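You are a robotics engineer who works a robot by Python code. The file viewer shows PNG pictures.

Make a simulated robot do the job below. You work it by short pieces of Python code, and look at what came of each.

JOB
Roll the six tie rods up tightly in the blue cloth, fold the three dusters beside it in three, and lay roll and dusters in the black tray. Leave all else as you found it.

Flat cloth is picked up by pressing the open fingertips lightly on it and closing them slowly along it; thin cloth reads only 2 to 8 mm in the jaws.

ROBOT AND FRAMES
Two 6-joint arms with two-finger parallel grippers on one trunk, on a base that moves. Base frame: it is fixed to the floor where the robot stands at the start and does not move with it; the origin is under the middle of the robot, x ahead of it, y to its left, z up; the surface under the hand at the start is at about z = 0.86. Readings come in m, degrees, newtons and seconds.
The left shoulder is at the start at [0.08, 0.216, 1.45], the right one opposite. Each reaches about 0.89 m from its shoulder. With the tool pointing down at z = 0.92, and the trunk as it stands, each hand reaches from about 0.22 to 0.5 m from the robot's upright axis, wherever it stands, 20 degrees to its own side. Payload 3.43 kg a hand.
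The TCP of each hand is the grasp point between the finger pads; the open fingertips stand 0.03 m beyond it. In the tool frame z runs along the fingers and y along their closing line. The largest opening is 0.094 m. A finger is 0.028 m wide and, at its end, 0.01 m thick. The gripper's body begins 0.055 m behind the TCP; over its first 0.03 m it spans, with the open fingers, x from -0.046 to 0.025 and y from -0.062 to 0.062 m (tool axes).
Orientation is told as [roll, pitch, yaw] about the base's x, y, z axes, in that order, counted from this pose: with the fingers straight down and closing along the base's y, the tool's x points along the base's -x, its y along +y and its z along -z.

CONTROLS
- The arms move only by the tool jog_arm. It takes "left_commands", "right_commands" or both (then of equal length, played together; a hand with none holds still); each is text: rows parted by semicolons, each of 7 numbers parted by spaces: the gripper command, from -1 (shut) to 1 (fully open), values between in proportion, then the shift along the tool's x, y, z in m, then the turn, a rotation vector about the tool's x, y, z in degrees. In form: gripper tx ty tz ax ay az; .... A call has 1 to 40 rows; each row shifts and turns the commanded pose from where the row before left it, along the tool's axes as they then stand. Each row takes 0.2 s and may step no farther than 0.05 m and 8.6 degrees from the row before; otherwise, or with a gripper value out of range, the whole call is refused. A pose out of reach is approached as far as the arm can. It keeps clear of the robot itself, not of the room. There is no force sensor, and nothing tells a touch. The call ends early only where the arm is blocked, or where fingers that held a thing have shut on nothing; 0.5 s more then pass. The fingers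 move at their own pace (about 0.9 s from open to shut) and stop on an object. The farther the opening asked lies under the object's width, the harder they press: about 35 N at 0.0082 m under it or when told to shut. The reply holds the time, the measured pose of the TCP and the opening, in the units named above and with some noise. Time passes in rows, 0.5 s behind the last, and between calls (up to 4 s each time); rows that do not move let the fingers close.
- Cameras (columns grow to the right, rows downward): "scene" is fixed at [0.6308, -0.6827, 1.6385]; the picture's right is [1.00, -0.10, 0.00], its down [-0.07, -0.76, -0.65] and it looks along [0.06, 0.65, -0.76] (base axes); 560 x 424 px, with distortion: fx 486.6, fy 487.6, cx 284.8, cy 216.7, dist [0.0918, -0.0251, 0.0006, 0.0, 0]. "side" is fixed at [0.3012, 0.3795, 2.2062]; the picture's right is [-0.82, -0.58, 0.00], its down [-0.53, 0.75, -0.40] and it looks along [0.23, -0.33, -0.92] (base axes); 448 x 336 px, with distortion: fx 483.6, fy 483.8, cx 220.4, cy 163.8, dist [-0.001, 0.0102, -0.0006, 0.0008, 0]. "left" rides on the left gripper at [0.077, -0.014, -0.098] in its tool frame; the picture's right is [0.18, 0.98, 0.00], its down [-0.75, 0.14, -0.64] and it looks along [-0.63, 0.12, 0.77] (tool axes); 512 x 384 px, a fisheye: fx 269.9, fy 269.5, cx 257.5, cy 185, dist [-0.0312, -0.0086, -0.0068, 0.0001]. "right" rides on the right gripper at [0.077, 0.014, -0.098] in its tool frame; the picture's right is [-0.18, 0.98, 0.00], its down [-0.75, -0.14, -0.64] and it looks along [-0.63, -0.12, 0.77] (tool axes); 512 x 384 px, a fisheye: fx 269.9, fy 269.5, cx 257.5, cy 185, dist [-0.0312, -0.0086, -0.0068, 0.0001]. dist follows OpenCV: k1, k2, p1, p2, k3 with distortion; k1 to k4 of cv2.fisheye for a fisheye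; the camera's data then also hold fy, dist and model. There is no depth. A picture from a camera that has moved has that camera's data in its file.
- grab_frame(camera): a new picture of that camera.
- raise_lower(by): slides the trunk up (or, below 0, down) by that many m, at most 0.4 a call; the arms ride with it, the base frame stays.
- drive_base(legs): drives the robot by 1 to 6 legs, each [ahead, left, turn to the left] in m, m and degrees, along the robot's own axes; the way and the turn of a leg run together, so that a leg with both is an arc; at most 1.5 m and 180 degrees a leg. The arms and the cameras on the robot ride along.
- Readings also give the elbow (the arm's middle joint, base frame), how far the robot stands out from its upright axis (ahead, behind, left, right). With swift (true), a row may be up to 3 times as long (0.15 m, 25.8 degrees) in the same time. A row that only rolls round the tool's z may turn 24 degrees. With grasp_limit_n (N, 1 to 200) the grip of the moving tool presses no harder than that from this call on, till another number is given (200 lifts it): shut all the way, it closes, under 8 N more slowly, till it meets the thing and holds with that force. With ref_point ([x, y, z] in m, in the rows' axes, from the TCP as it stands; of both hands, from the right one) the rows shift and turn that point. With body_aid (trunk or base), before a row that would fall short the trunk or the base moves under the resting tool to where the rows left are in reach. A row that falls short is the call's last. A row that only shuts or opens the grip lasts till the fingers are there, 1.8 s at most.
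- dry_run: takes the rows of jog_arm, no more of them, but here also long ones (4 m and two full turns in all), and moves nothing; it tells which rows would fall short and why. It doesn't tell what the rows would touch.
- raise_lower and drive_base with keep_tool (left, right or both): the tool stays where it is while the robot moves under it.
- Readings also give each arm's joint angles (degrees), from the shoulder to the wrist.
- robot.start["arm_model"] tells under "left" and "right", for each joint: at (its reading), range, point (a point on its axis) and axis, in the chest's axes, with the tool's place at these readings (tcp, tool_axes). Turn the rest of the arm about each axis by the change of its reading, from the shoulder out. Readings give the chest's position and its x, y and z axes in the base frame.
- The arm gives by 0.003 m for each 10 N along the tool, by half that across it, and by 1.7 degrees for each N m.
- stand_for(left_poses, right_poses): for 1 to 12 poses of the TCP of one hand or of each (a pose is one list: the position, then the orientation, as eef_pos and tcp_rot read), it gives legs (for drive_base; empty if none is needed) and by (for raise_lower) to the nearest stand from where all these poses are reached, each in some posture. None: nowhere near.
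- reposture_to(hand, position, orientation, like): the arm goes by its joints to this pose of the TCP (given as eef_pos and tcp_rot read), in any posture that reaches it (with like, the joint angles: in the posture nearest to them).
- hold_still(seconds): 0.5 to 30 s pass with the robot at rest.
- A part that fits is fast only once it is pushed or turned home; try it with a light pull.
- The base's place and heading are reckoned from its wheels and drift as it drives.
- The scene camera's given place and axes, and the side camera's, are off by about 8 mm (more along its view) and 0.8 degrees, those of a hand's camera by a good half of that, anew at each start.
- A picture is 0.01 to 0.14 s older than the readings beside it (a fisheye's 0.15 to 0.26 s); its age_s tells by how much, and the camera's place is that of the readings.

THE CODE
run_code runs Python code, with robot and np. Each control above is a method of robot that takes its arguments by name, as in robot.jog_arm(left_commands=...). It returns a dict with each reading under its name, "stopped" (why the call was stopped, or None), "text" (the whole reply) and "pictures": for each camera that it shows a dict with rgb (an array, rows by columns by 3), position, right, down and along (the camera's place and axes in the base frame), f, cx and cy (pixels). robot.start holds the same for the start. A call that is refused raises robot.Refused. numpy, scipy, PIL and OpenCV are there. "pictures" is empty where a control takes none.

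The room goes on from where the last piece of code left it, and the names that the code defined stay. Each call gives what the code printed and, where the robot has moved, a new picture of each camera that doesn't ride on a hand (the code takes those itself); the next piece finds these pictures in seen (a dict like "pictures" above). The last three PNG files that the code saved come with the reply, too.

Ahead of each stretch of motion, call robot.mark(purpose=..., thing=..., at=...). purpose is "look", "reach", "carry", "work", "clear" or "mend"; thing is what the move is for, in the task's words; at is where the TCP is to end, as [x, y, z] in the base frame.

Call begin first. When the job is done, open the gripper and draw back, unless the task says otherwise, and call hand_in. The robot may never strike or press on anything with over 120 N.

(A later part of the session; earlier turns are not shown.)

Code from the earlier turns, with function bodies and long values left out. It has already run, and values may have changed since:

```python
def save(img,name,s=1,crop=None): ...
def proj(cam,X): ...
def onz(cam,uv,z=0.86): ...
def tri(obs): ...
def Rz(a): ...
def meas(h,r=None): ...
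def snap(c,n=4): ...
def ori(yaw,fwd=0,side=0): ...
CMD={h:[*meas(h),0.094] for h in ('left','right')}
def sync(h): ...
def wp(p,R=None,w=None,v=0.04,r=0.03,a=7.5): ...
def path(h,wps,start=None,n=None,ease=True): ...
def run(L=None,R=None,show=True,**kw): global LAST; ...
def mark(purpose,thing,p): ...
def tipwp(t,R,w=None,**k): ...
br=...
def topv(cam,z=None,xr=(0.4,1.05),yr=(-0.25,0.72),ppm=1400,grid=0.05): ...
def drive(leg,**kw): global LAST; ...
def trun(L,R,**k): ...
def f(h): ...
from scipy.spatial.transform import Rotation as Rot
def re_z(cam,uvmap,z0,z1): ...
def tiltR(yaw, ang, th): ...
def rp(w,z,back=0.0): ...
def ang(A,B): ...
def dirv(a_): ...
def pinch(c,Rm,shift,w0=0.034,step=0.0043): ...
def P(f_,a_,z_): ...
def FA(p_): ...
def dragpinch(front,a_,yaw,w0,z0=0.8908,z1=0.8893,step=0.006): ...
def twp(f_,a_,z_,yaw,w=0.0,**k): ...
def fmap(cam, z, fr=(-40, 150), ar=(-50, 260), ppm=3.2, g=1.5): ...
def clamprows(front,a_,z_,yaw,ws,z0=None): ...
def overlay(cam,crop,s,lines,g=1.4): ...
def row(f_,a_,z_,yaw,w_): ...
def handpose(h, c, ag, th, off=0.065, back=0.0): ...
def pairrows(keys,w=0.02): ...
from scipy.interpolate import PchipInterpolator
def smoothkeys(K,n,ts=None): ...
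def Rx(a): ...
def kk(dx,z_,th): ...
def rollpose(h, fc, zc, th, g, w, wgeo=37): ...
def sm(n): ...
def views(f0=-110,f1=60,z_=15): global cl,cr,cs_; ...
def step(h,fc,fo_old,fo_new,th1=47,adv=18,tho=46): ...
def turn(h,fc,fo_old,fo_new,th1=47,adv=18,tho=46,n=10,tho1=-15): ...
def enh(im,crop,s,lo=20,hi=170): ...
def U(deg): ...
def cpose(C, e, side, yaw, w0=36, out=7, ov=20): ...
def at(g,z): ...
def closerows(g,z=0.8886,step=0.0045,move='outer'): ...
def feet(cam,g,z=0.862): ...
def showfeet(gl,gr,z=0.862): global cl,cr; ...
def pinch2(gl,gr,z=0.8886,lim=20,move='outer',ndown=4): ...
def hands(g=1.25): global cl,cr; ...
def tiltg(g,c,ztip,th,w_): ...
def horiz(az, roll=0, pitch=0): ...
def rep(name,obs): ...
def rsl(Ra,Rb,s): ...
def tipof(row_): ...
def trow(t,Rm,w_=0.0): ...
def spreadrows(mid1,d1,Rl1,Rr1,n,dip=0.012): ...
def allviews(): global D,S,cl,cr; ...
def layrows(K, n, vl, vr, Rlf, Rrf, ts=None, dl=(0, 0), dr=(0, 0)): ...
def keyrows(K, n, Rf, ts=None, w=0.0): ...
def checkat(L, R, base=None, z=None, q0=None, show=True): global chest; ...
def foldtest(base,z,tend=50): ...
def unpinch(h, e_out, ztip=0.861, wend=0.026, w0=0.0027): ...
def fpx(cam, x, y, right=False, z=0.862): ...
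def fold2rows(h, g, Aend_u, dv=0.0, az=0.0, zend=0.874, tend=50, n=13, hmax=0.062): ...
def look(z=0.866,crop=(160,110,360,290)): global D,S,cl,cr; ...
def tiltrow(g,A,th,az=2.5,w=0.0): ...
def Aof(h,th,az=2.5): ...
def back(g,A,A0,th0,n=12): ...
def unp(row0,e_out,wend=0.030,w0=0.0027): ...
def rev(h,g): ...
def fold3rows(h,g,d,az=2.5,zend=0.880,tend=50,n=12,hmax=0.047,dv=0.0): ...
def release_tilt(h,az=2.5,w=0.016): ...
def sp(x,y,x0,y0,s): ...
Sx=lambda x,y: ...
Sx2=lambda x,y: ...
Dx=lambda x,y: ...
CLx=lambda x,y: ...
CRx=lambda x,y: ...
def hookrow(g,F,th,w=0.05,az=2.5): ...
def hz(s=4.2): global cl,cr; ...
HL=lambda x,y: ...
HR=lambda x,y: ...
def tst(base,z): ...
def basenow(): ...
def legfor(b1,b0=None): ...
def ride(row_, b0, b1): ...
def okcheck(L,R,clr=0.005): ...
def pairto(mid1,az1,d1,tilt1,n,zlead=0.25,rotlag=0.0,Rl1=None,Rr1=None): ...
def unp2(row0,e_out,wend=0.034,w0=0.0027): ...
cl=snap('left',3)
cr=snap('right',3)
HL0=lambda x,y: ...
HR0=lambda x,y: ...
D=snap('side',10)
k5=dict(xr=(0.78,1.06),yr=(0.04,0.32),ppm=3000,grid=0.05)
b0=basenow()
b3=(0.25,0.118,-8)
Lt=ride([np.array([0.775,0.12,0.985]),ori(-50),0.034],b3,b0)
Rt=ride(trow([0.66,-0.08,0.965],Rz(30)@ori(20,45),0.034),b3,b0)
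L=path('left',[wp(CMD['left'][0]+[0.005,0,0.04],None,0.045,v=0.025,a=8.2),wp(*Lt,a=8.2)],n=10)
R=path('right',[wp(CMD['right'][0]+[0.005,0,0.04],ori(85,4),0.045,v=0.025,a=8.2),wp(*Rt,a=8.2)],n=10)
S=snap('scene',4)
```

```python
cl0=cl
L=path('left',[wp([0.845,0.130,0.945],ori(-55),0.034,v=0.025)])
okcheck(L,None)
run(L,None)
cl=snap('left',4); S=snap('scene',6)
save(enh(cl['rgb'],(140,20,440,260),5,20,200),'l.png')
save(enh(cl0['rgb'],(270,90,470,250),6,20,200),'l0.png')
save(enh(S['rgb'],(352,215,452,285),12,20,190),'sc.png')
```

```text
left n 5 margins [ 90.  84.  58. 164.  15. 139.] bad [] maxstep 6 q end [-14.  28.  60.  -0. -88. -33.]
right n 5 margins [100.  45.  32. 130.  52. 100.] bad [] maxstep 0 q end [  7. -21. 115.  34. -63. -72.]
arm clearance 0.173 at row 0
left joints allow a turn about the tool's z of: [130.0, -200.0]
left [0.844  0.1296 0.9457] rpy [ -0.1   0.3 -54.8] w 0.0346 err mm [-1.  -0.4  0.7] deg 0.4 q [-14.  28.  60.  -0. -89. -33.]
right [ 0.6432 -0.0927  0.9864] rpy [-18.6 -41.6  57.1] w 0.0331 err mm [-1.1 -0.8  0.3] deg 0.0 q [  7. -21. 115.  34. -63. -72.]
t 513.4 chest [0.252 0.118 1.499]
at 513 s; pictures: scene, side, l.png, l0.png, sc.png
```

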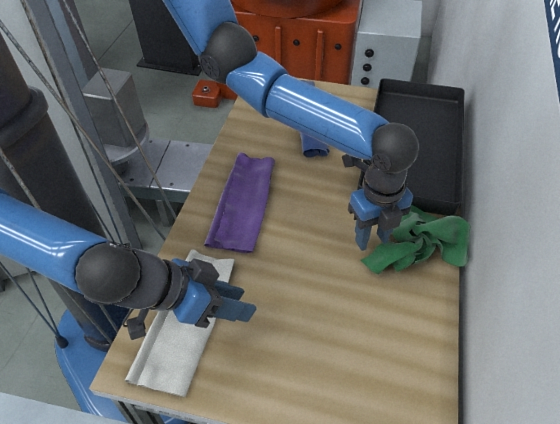

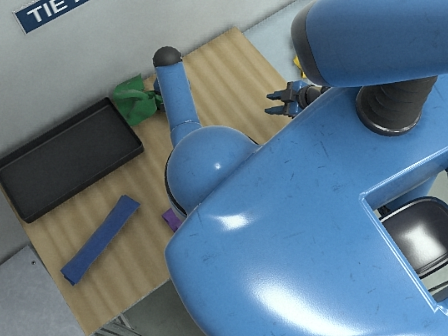

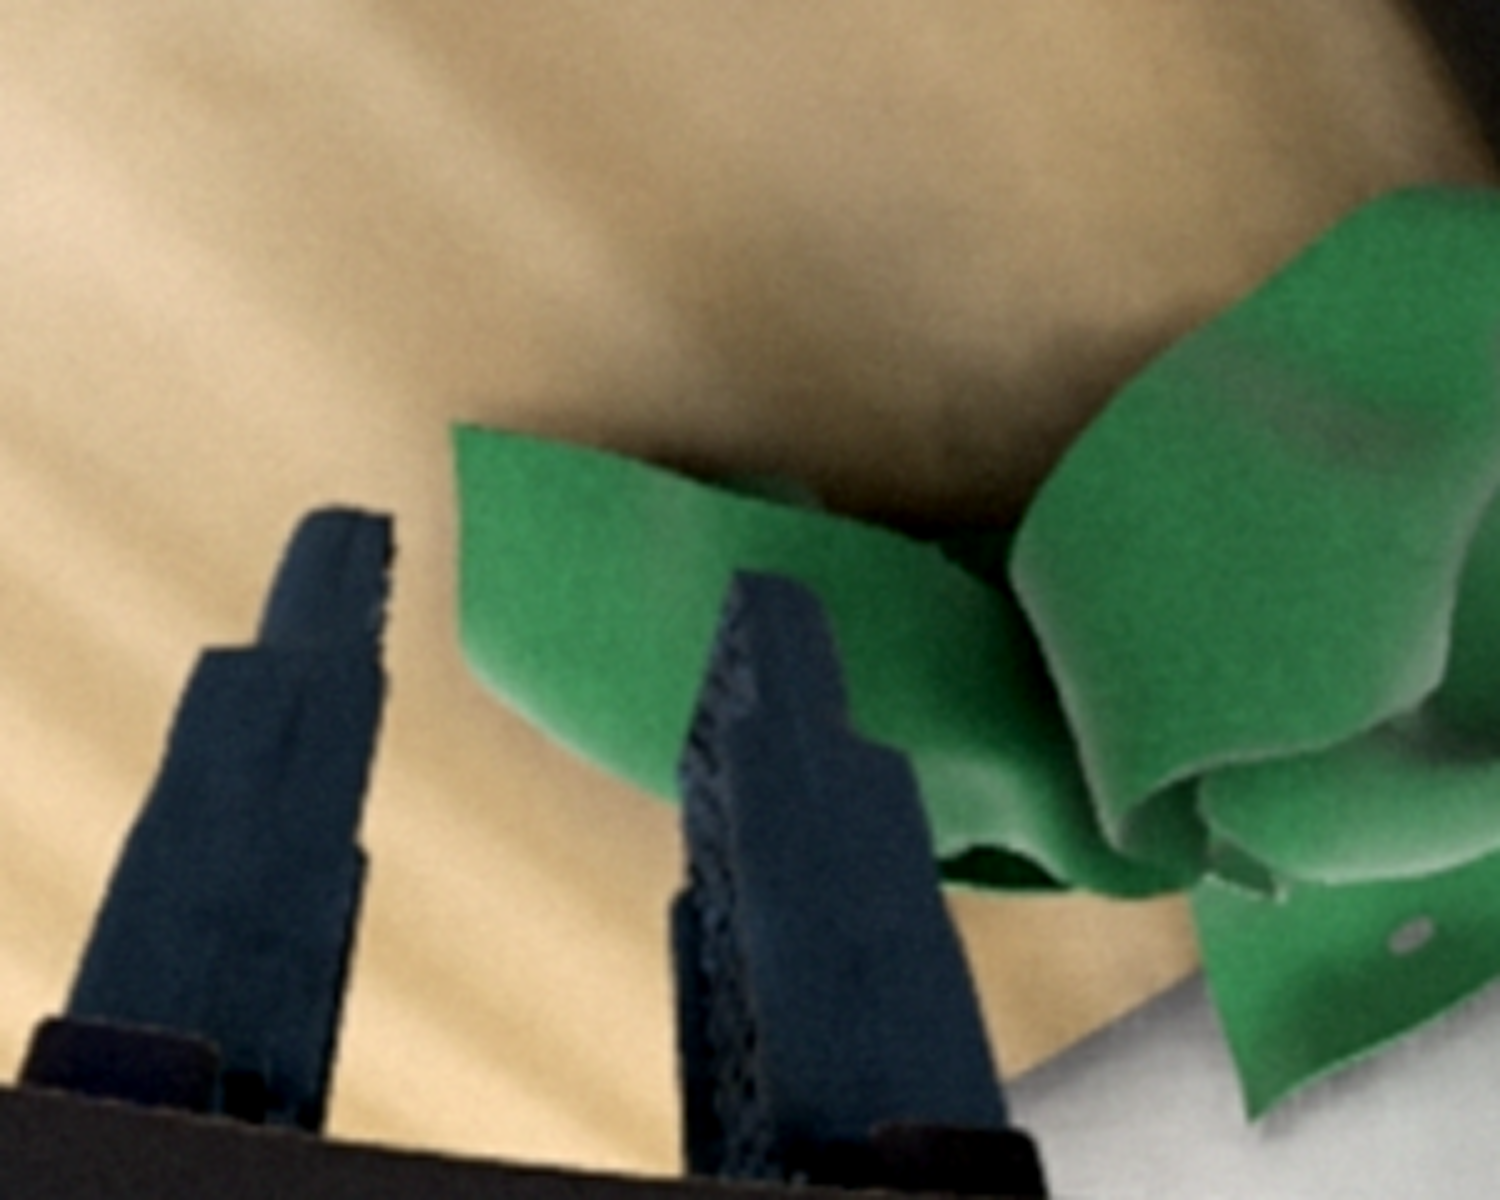

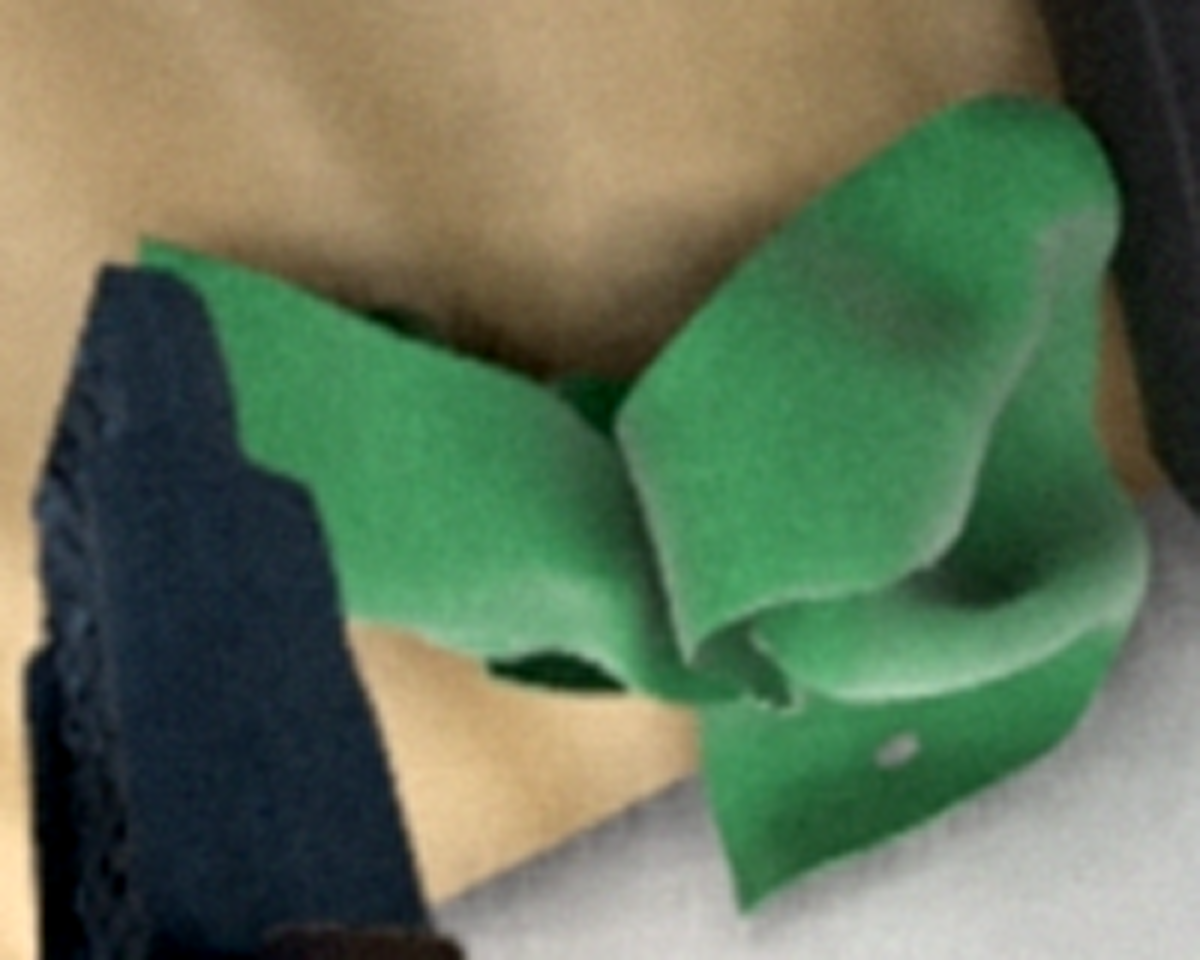

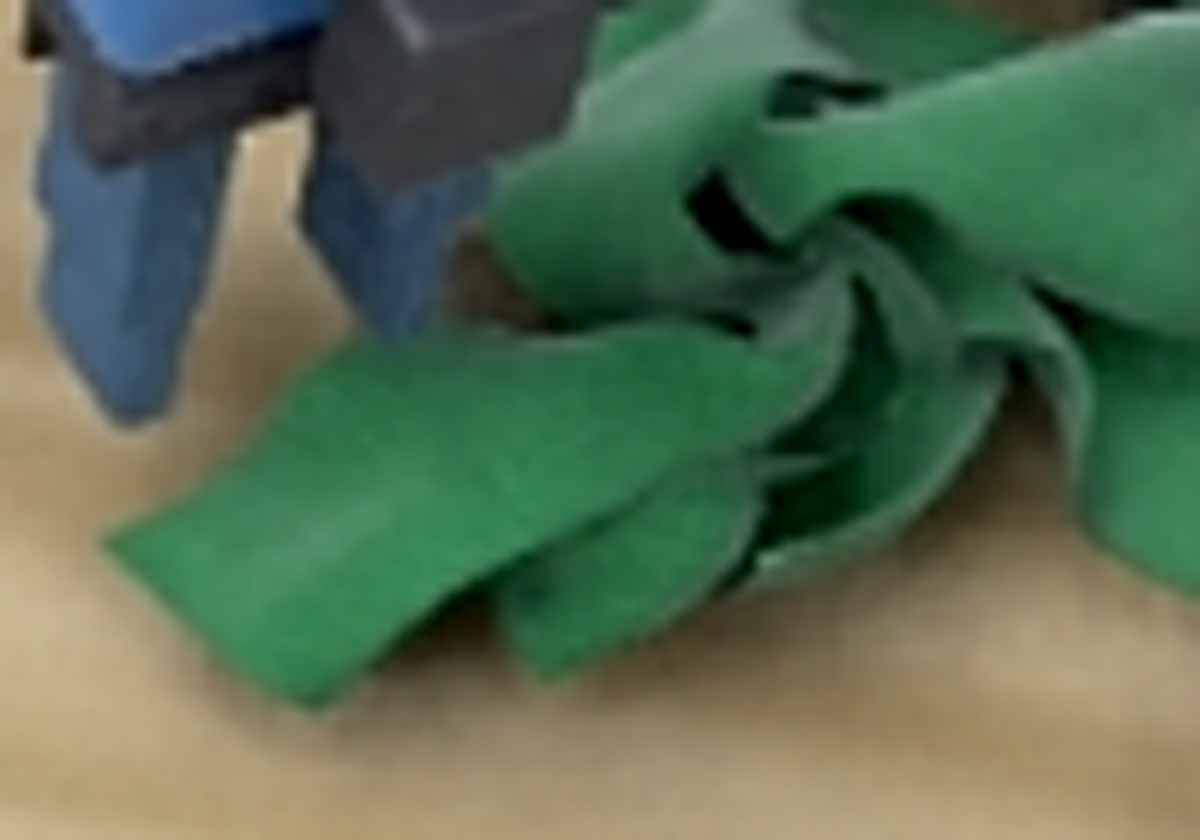

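```python
A1=lambda x,y: sp(x,y,140,20,5); A0=lambda x,y: sp(x,y,270,90,6); SS=lambda x,y: sp(x,y,352,215,12)-[1.5,0]
T0=np.array([0.83,0.122,0.862])
g1=rep('G1',[(cl,A1(453,425)),(cl0,A0(141,236))])
g1=rep('G1+S',[(cl,A1(453,425)),(cl0,A0(141,236)),(S,SS(103,545))])
rep('bend a',[(cl,A1(463,660)),(S,SS(315,712))])
rep('under',[(cl,A1(805,492)),(cl0,A0(425,320))])
rep('edge b kink',[(cl,A1(940,545)),(cl0,A0(548,385))])
rep('wall corner',[(cl,A1(1255,1120)),(cl0,A0(745,912))])
# edge b as a curve: match points of the left picture with the scene outline
ed=np.array([[103,545],[170,500],[245,455],[285,385],[340,340],[430,325],[520,340],[600,330]])
dense=np.vstack([np.linspace(a,b,30) for a,b in zip(ed,ed[1:])])
for x,y in ((520,436),(600,452),(680,477),(760,498),(850,520),(935,543)):
    best=None
    for q in dense:
        obs=[(cl,A1(x,y)),(S,SS(*q))]; X=tri(obs); X=X[0] if isinstance(X,tuple) else X
        e=sum(np.sum((np.ravel(proj(c_,X))-uv)**2) for c_,uv in obs)
        if best is None or e<best[0]: best=(e,X,q)
    print((x,y),best[1].round(3),round(best[0],2),best[2].round(0),'dist',np.linalg.norm(best[1]-g1).round(3))
```

```text
G1 [0.83  0.123 0.864] dist 0.002 [array([ 0.4, -1.2]), array([-0.4,  0.9])]
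G1+S [0.829 0.123 0.863] dist 0.002 [array([-0.5, -1.7]), array([-1.1,  0.4]), array([ 0.8, -0.2])]
bend a [0.862 0.095 0.866] dist 0.042 [array([3.6, 2.3]), array([-1.8,  0.3])]
under [0.878 0.15  0.855] dist 0.056 [array([ 0.4, -1. ]), array([-0.3,  0.7])]
edge b kink [0.89  0.163 0.871] dist 0.073 [array([ 0.4, -1. ]), array([-0.3,  0.7])]
wall corner [1.012 0.147 0.904] dist 0.188 [array([-0.4, -1.1]), array([0.3, 0.9])]
(520, 436) [0.837 0.129 0.869] 0.01 [170. 500.] dist 0.012
(600, 452) [0.846 0.136 0.872] 0.0 [229. 464.] dist 0.023
(680, 477) [0.852 0.145 0.883] 0.01 [282. 390.] dist 0.037
(760, 498) [0.859 0.152 0.889] 0.0 [336. 343.] dist 0.049
(850, 520) [0.869 0.158 0.888] 0.04 [405. 329.] dist 0.059
(935, 543) [0.883 0.164 0.883] 0.02 [486. 334.] dist 0.07
at 513 s; pictures: none, as the robot has not moved
```

```python
azS=-46; gS=dict(R=ori(44))
def scooprow(F,th,w=0.040,az=azS):
    f=U(az); l=U(az+90); t=np.radians(th); Rm=Rot.from_rotvec(-t*l).as_matrix()@gS['R']
    return trow(np.array(F,float)+w/2*(f*np.cos(t)+np.array([0,0,np.sin(t)])),Rm,w)
E=np.array([0.8545,0.1466,0.0]); fS=U(azS)
r0=scooprow(E-0.022*fS+[0,0,0.886],50)
L=path('left',[tipwp(tipof(r0)+[0.004,-0.006,0.012],rsl(CMD['left'][1],r0[1],0.65),0.038,a=8.2),wp(*r0,a=8.2)])
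Lall=L+[scooprow(E-0.008*fS+[0,0,0.868],50),scooprow(E+0.014*fS+[0,0,0.869],50)]
okcheck(Lall,None)
def lowpts(r):
    p,Rm,w_=r; return np.array([p+Rm@[x,y,z] for x,y,z in [(a,b*(w_/2+0.01),0.03) for a in (-.014,.014) for b in (-1,1)]+[(a,b,z) for a in (-.046,.025) for b in (-.062,.062) for z in (-.055,-.085)]+[(0.1,-0.014+b,-0.11+c) for b in (-.02,.02) for c in (-.02,.02)]])
for r in Lall[::2]+Lall[-1:]:
    q=lowpts(r); print(q[:4][q[:4,2].argmin()].round(3),q[4:12][q[4:12,2].argmin()].round(3),q[12:][q[12:,2].argmin()].round(3))
```

```text
left n 17 margins [ 95.  69.  59. 120.  27. 141.] bad [] maxstep 7 q end [ -1.   9.  67.  44. -41.  29.]
right n 17 margins [100.  45.  33. 130.  52. 100.] bad [] maxstep 0 q end [  7. -21. 114.  34. -63. -72.]
arm clearance 0.204 at row 16
[0.858 0.159 0.914] [0.878 0.192 0.997] [0.788 0.217 1.032]
[0.851 0.164 0.908] [0.864 0.212 0.986] [0.77  0.221 1.019]
[0.846 0.167 0.903] [0.846 0.226 0.974] [0.753 0.219 1.008]
[0.841 0.169 0.899] [0.828 0.236 0.961] [0.739 0.212 0.999]
[0.837 0.168 0.895] [0.808 0.238 0.947] [0.727 0.2   0.991]
[0.832 0.166 0.889] [0.789 0.233 0.933] [0.718 0.185 0.983]
[0.827 0.161 0.883] [0.77  0.222 0.918] [0.711 0.166 0.977]
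[0.845 0.177 0.878] [0.808 0.261 0.908] [0.71  0.153 0.974]
[0.87  0.151 0.861] [0.833 0.235 0.891] [0.735 0.127 0.957]
[0.87  0.151 0.861] [0.833 0.235 0.891] [0.735 0.127 0.957]
at 513 s; pictures: none, as the robot has not moved
```

```python
mark('reach','green duster',Lall[-1][0])
run(L,None)
cl1=cl; cl=snap('left',4); S=snap('scene',4)
def fpts(r):
    p,Rm,w_=r; up=Rm[:,1] if Rm[2,1]>0 else -Rm[:,1]; F=p+0.03*Rm[:,2]-up*w_/2
    return [F+Rm[:,0]*0.014,F-Rm[:,0]*0.014]
save(overlay(cl,(120,0,400,230),5,[(fpts(Lall[-2]),(255,255,0)),(fpts(Lall[-1]),(255,0,0)),([[0.830,0.123,0.863],[0.837,0.129,0.869],[0.846,0.136,0.872],[0.852,0.145,0.883],[0.859,0.152,0.889],[0.869,0.158,0.888],[0.883,0.164,0.883]],(0,255,255))],1.5),'l.png')
save(br(S['rgb'],1.3),'sc.png',7,(310,170,480,290))
```

```text
left joints allow a turn about the tool's z of: [200.0, -140.0]
left [0.83   0.1693 0.9212] rpy [-50.2   0.2  44.2] w 0.0407 err mm [-2.1 -0.4  0.6] deg 0.3 q [  2.   3.  78.  42. -47.  30.]
right [ 0.6429 -0.0927  0.9866] rpy [-18.7 -41.6  57.1] w 0.0331 err mm [-1.4 -0.8  0.5] deg 0.1 q [  7. -21. 115.  34. -63. -72.]
t 516.7 chest [0.252 0.118 1.499]
at 517 s; pictures: scene, side, l.png, sc.png
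```

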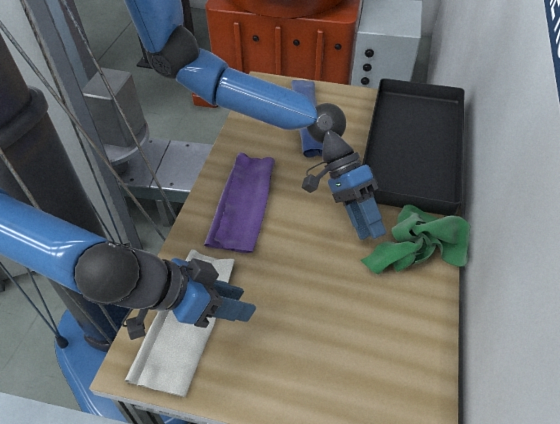

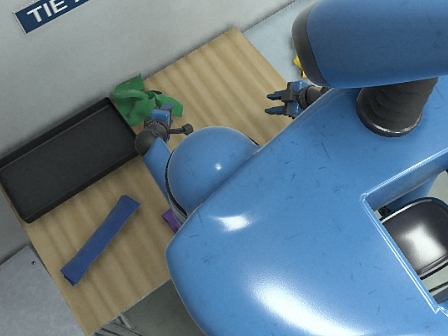

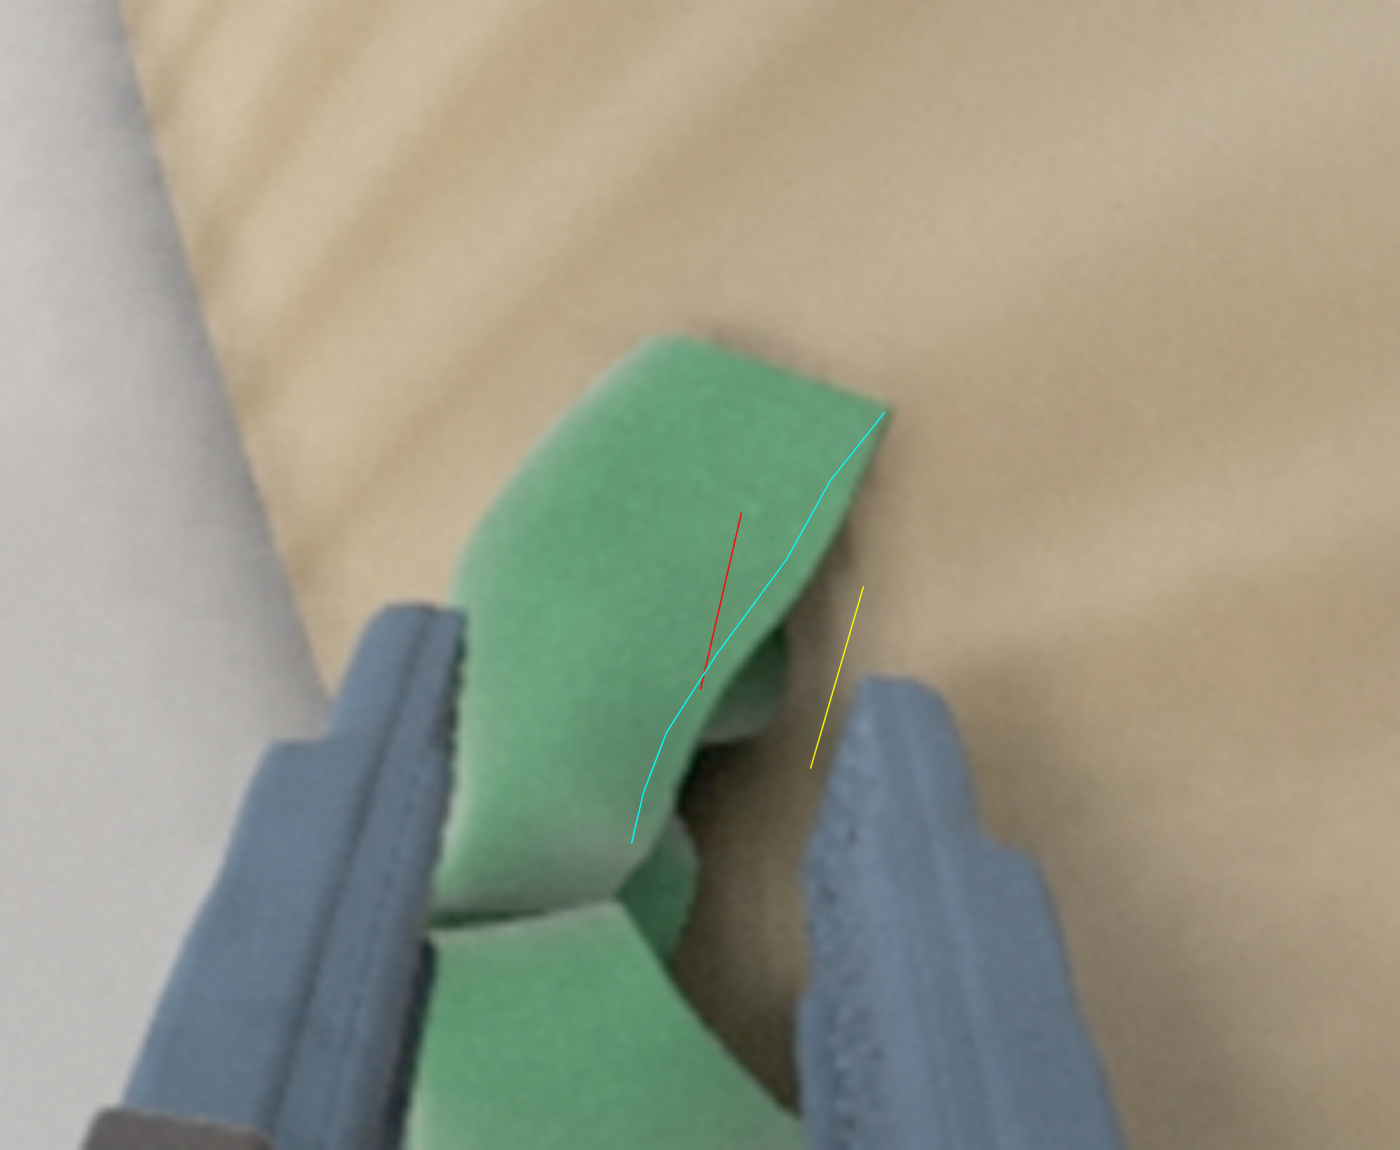

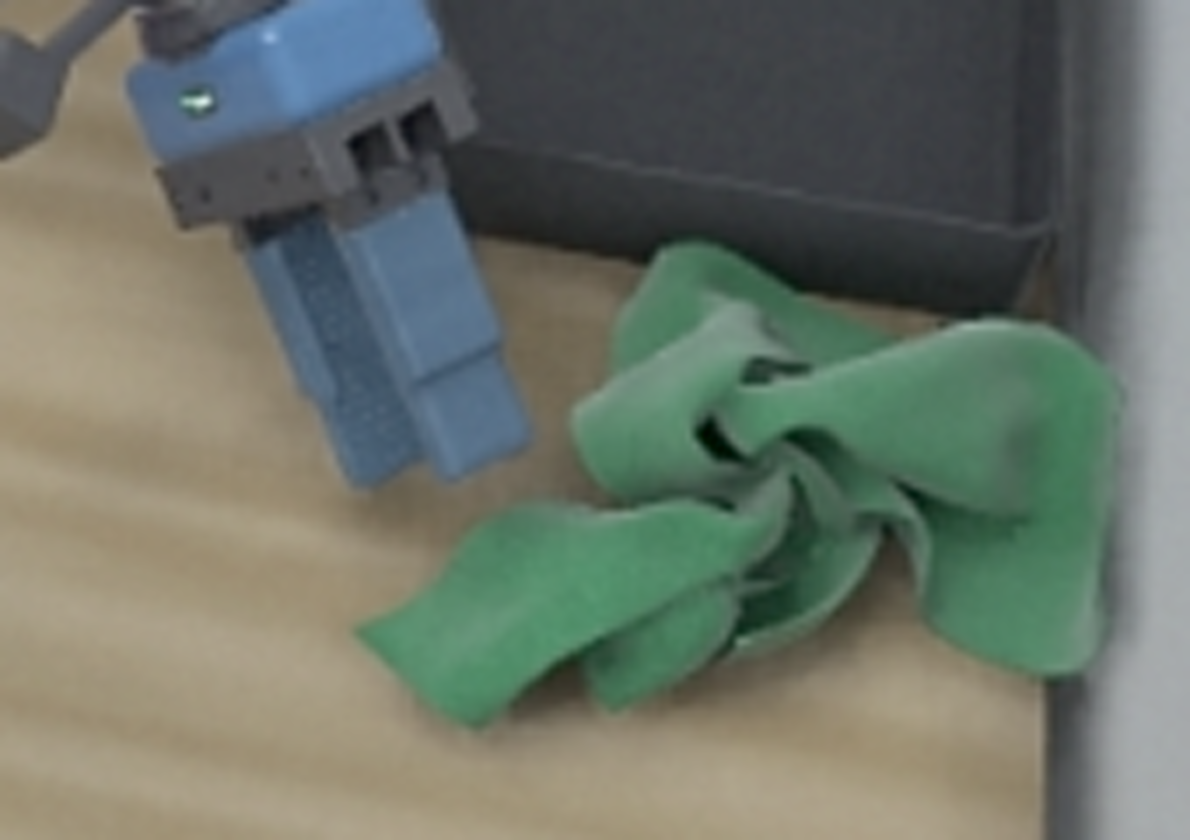

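```python
A2=lambda x,y: sp(x,y,120,0,5)
def curvematch(ca,pa,cb,pb):
    dense=np.vstack([np.linspace(a,b,40) for a,b in zip(pb,pb[1:])]); out=[]
    for p_ in pa:
        best=None
        for q in dense:
            obs=[(ca,p_),(cb,q)]; X=tri(obs); X=X[0] if isinstance(X,tuple) else X
            e=sum(np.sum((np.ravel(proj(c_,X))-uv)**2) for c_,uv in obs)
            if best is None or e<best[0]: best=(e,X)
        out.append(best[1]); print(best[1].round(4),round(best[0],2))
    return out
rep('G1',[(cl,A2(892,408)),(cl1,A1(453,425))])
rep('bend',[(cl,A2(670,336)),(cl1,A1(465,660))])
e2=[A2(*p) for p in ((892,408),(868,470),(835,540),(785,615),(730,680),(695,750),(675,810),(650,860),(615,895))]
eb=curvematch(cl1,[A1(*p) for p in ((520,436),(600,452),(680,477),(760,498),(850,520),(935,543))],cl,e2)
print('under'); rep('u1',[(cl,A2(775,725)),(cl1,A1(812,495))]); rep('u2',[(cl,A2(790,650)),(cl1,A1(735,470))])
print([onz(cl,A2(*p),0.863).round(3) for p in ((785,625),(790,670),(770,730),(705,743))])
```

```text
G1 [0.831 0.121 0.86 ] dist 0.002 [array([-0.7, -0.8]), array([ 0.5, -0.8])]
bend [0.858 0.097 0.867] dist 0.038 [array([-1.3, -1.4]), array([ 1.1, -1.4])]
[0.8413 0.124  0.8536] 0.0
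[0.8521 0.1303 0.8524] 0.0
[0.864  0.1361 0.8519] 0.0
[0.8676 0.147  0.8692] 0.0
[0.8786 0.1546 0.8704] 0.0
[0.8927 0.161  0.8661] 0.0
under
u1 [0.878 0.152 0.855] dist 0.057 [array([-1.8, -2.2]), array([ 1.5, -2.3])]
u2 [0.867 0.145 0.857] dist 0.043 [array([-0.2, -0.3]), array([ 0.2, -0.3])]
[array([0.86 , 0.142, 0.863]), array([0.862, 0.148, 0.863]), array([0.87 , 0.155, 0.863]), array([0.885, 0.153, 0.863])]
at 517 s; pictures: none, as the robot has not moved
```

```python
rep('G1',[(cl,A2(892,408)),(S,SS(103,545))])
eS=[SS(*q) for q in ed]
eb=curvematch(cl,[A2(*p) for p in ((868,470),(835,540),(785,615),(730,680),(695,750),(675,810))],S,eS)
for X in eb: print(((np.ravel(proj(cl1,X))+0.5-[140,20])*5).round(0),'along',((X-g1)@U(44)).round(4),'in',((X-g1)@fS).round(4))
```

```text
G1 [0.828 0.123 0.863] dist 0.002 [array([ 0.4, -0.6]), array([ 0.2, -0.1])]
[0.8345 0.1289 0.8645] 0.0
[0.8418 0.1355 0.8669] 0.0
[0.8491 0.1424 0.8725] 0.01
[0.8529 0.1484 0.8815] 0.01
[0.8593 0.1552 0.8853] 0.0
[0.8699 0.1616 0.8835] 0.01
[507. 414.] along 0.0081 in -0.001
[576. 423.] along 0.0179 in -0.0008
[649. 442.] along 0.028 in -0.0007
[705. 460.] along 0.0348 in -0.0023
[780. 473.] along 0.0442 in -0.0027
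[866. 491.] along 0.0562 in 0.0
at 517 s; pictures: none, as the robot has not moved
```

```python
gG=np.array([0.829,0.123,0.0]); eB=U(44); off=np.array([0.002,0.0004,-0.0006])
def Fp(al,inn,z): return gG+eB*al/1000+fS*inn/1000+[0,0,z]+off
K=np.array([[34,-22,0.886],[39,-12,0.875],[40,-4,0.871],[39,4,0.8705],[36,11,0.871],[30,15,0.873],[23,17,0.875]])
Q=PchipInterpolator([0,1.5,3,4,5.5,7,9],K)(np.arange(1,10))
L=[scooprow(Fp(*q),50) for q in Q]
okcheck(L,None)
run(L,None)
cl2=cl; cl=snap('left',4); S=snap('scene',4)
save(br(cl['rgb'],1.5),'l.png',5,(120,0,400,230))
save(br(S['rgb'],1.3),'sc.png',7,(310,170,480,290))
```

```text
left n 9 margins [104.  71.  66. 120.  70. 140.] bad [] maxstep 2 q end [ -3.   8.  69.  42. -41.  32.]
right n 9 margins [100.  45.  33. 130.  52. 100.] bad [] maxstep 0 q end [  7. -21. 114.  34. -63. -72.]
arm clearance 0.194 at row 8
left joints allow a turn about the tool's z of: [200.0, -140.0]
left [0.8507 0.1337 0.9096] rpy [-50.2   0.1  44.2] w 0.0407 err mm [-1.7 -0.8  0.6] deg 0.3 q [ -3.   8.  70.  42. -41.  32.]
right [ 0.6429 -0.0927  0.9866] rpy [-18.7 -41.6  57.1] w 0.0331 err mm [-1.4 -0.8  0.5] deg 0.1 q [  7. -21. 115.  34. -63. -72.]
t 518.8 chest [0.252 0.118 1.499]
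at 519 s; pictures: scene, side, l.png, sc.png
```

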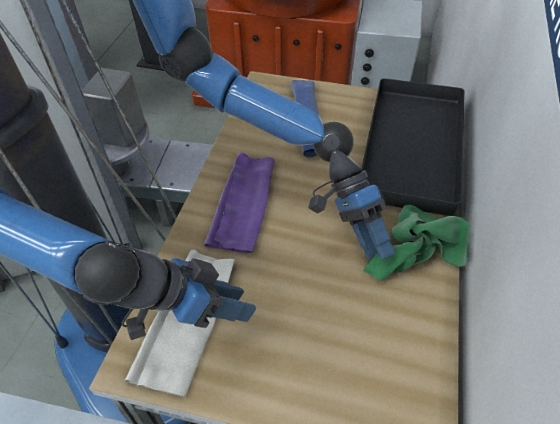

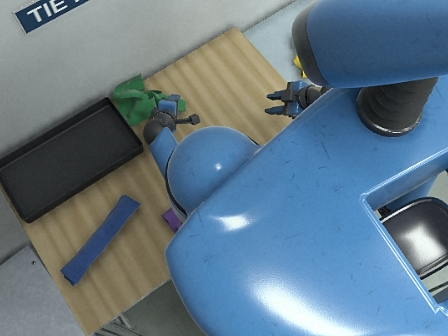

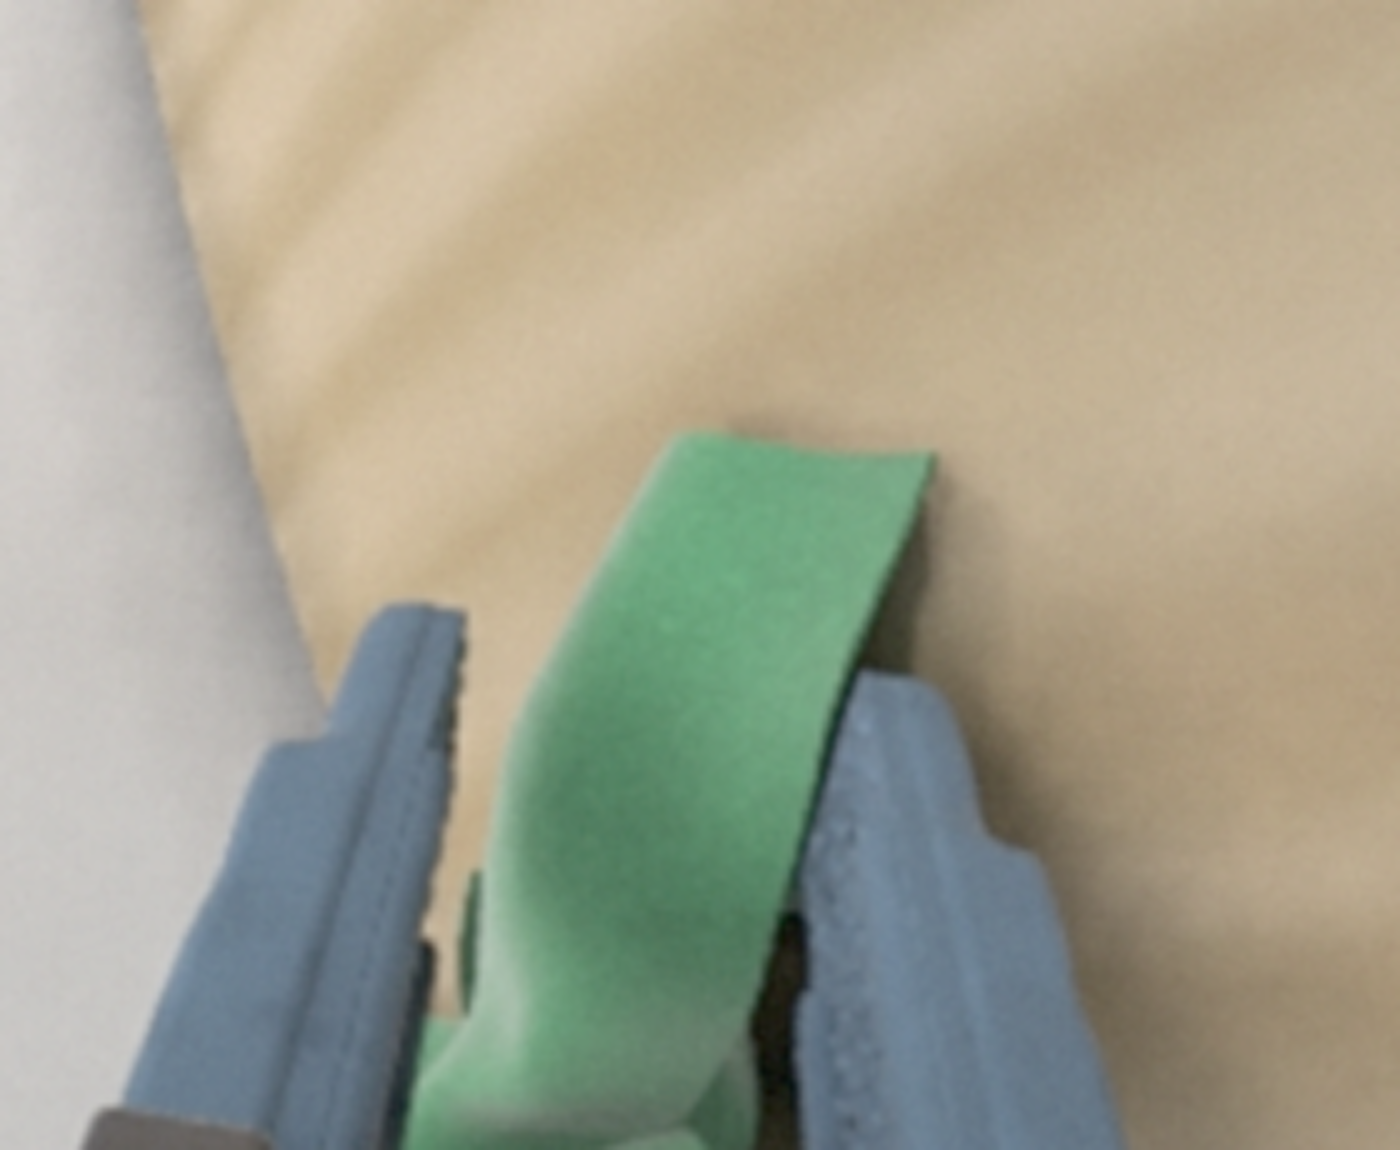

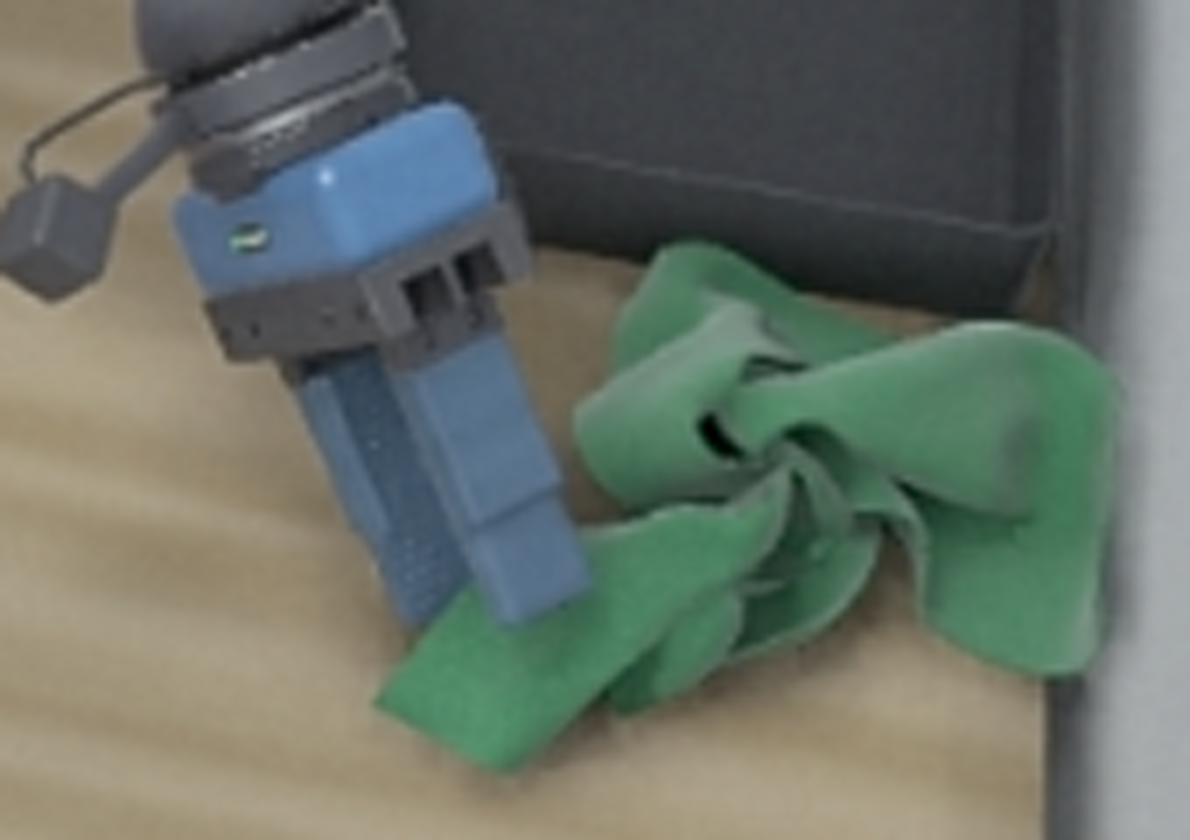

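```python
S2=lambda x,y: sp(x,y,310,170,7)-[1.5,0]
g2=rep('G1',[(cl,A2(935,455)),(S,S2(375,706))])
rep('bend',[(cl,A2(690,435)),(S,S2(503,772))])
eb=curvematch(cl,[A2(*p) for p in ((905,530),(875,610),(850,680),(825,760),(800,850),(770,960))],S,[S2(*q) for q in ((375,706),(410,655),(440,620),(470,585),(530,550),(590,528),(660,505))])
pm,Rm=meas('left'); print('F',[x.round(4) for x in fpts([pm,Rm,0.0407])])
for X in eb: print('tool',(Rm.T@(X-pm)*1000).round(1))
print('corner tool',(Rm.T@(g2-pm)*1000).round(1))
cr=snap('right',4)
save(enh(cl['rgb'],(240,70,340,220),9,10,160),'l.png')
save(enh(cr['rgb'],(220,90,340,190),10,10,200),'r.png')
```

```text
G1 [0.837 0.098 0.863] dist 0.025 [array([-0.5,  0.7]), array([-0.2,  0.2])]
bend [0.872 0.082 0.866] dist 0.058 [array([-1.7,  2.8]), array([-0.9,  0.7])]
[0.8404 0.1051 0.8678] 0.0
[0.8443 0.1125 0.8725] 0.02
[0.8483 0.1187 0.8756] 0.0
[0.8528 0.1261 0.8788] 0.02
[0.8585 0.1345 0.8813] 0.01
[0.8694 0.1461 0.8816] 0.01
F [array([0.8476, 0.1167, 0.8748]), array([0.8676, 0.1362, 0.8747])]
tool [27.2 23.6 37.1]
tool [19.2 21.6 32.1]
tool [12.1 20.3 28.8]
tool [ 3.7 19.2 25.1]
tool [-6.3 18.6 21.9]
tool [-22.1  18.8  21.1]
corner tool [34.5 25.5 41.5]
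at 519 s; pictures: l.png, r.png
```

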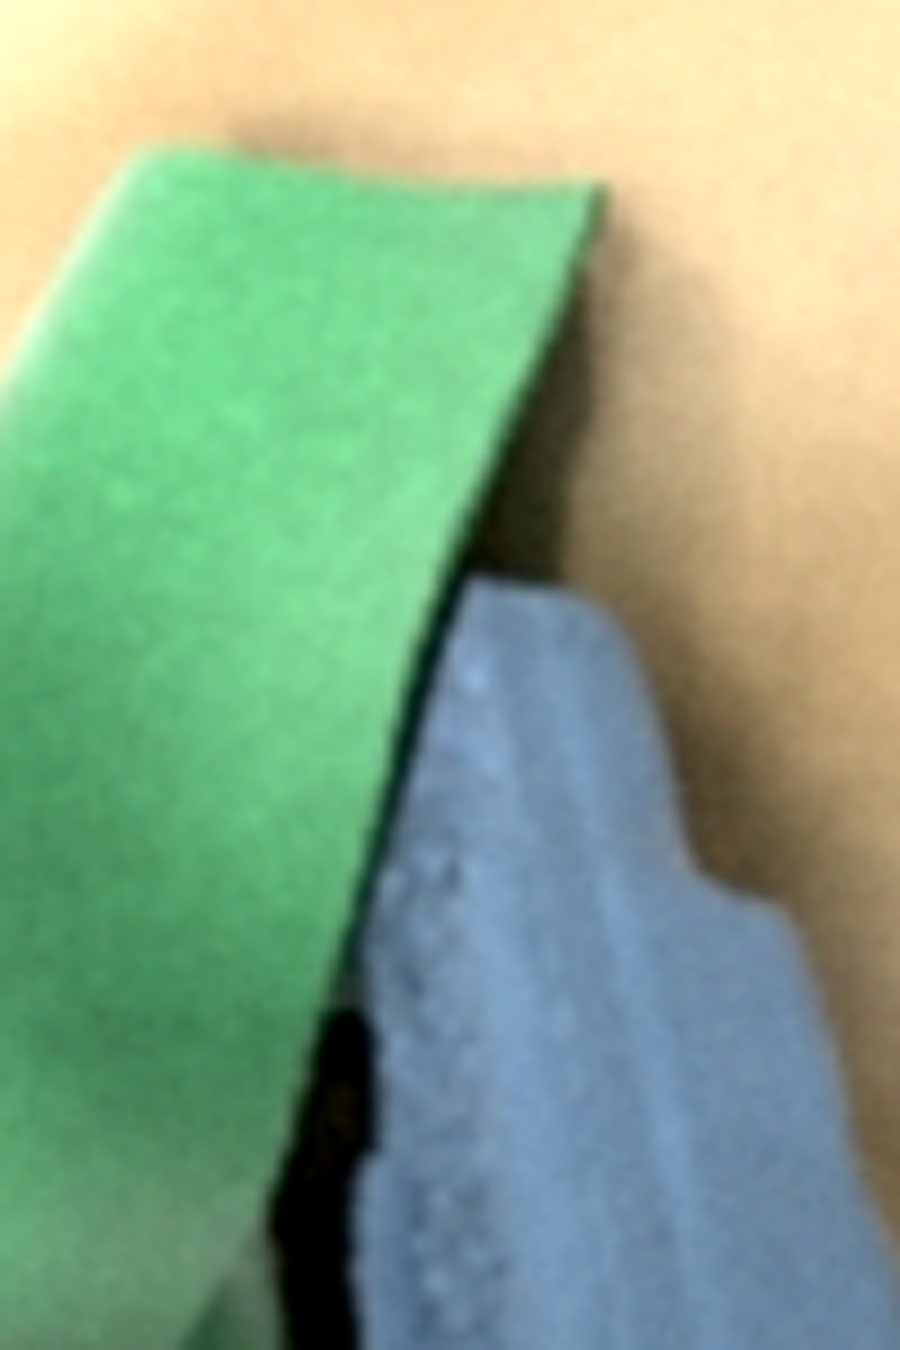

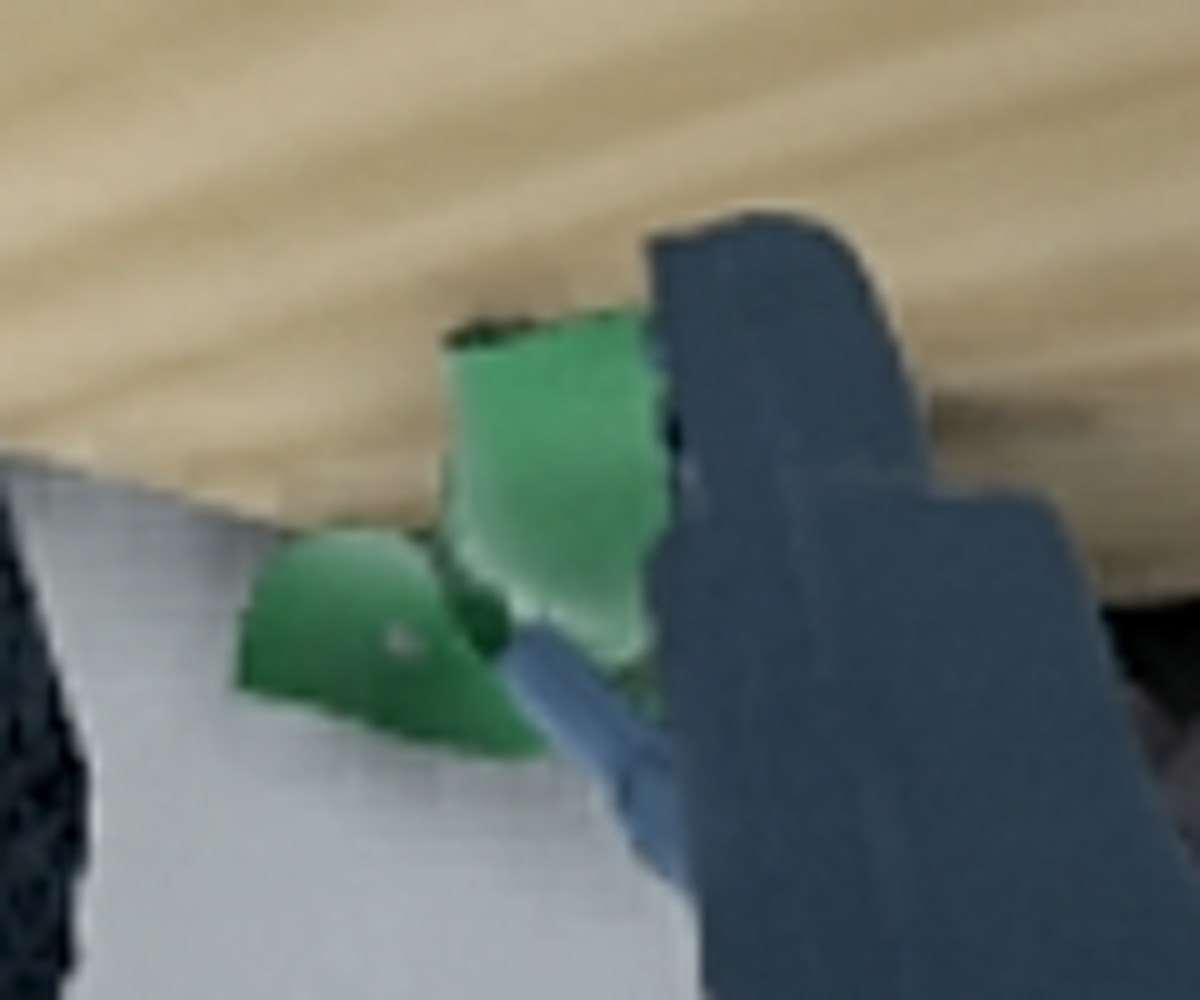

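```python
p0,Rm0,_=CMD['left']; zax=Rm0[:,2]
L=[[p0+zax*d,Rm0,w_] for d,w_ in ((0.003,0.033),(0.005,0.026),(0.006,0.019),(0.006,0.012),(0.006,0.005),(0.006,0.0),(0.006,0.0))]
trun(L,None,grasp_limit_n=25)
cl=snap('left',4); S=snap('scene',4)
save(br(cl['rgb'],1.5),'l.png',5,(120,0,400,230))
save(br(S['rgb'],1.3),'sc.png',7,(310,170,480,290))
```

```text
left joints allow a turn about the tool's z of: [200.0, -140.0]
left [0.8538 0.1299 0.906 ] rpy [-49.8  -0.1  44.2] w 0.0027 err mm [-1.7 -1.2  0.9] deg 0.3 q [ -3.   8.  68.  42. -40.  32.]
right [ 0.6429 -0.0928  0.9865] rpy [-18.6 -41.6  57.1] w 0.0331 err mm [-1.4 -0.9  0.4] deg 0.0 q [  7. -21. 115.  34. -63. -72.]
t 526.2 chest [0.252 0.118 1.499]
at 526 s; pictures: scene, side, l.png, sc.png
```

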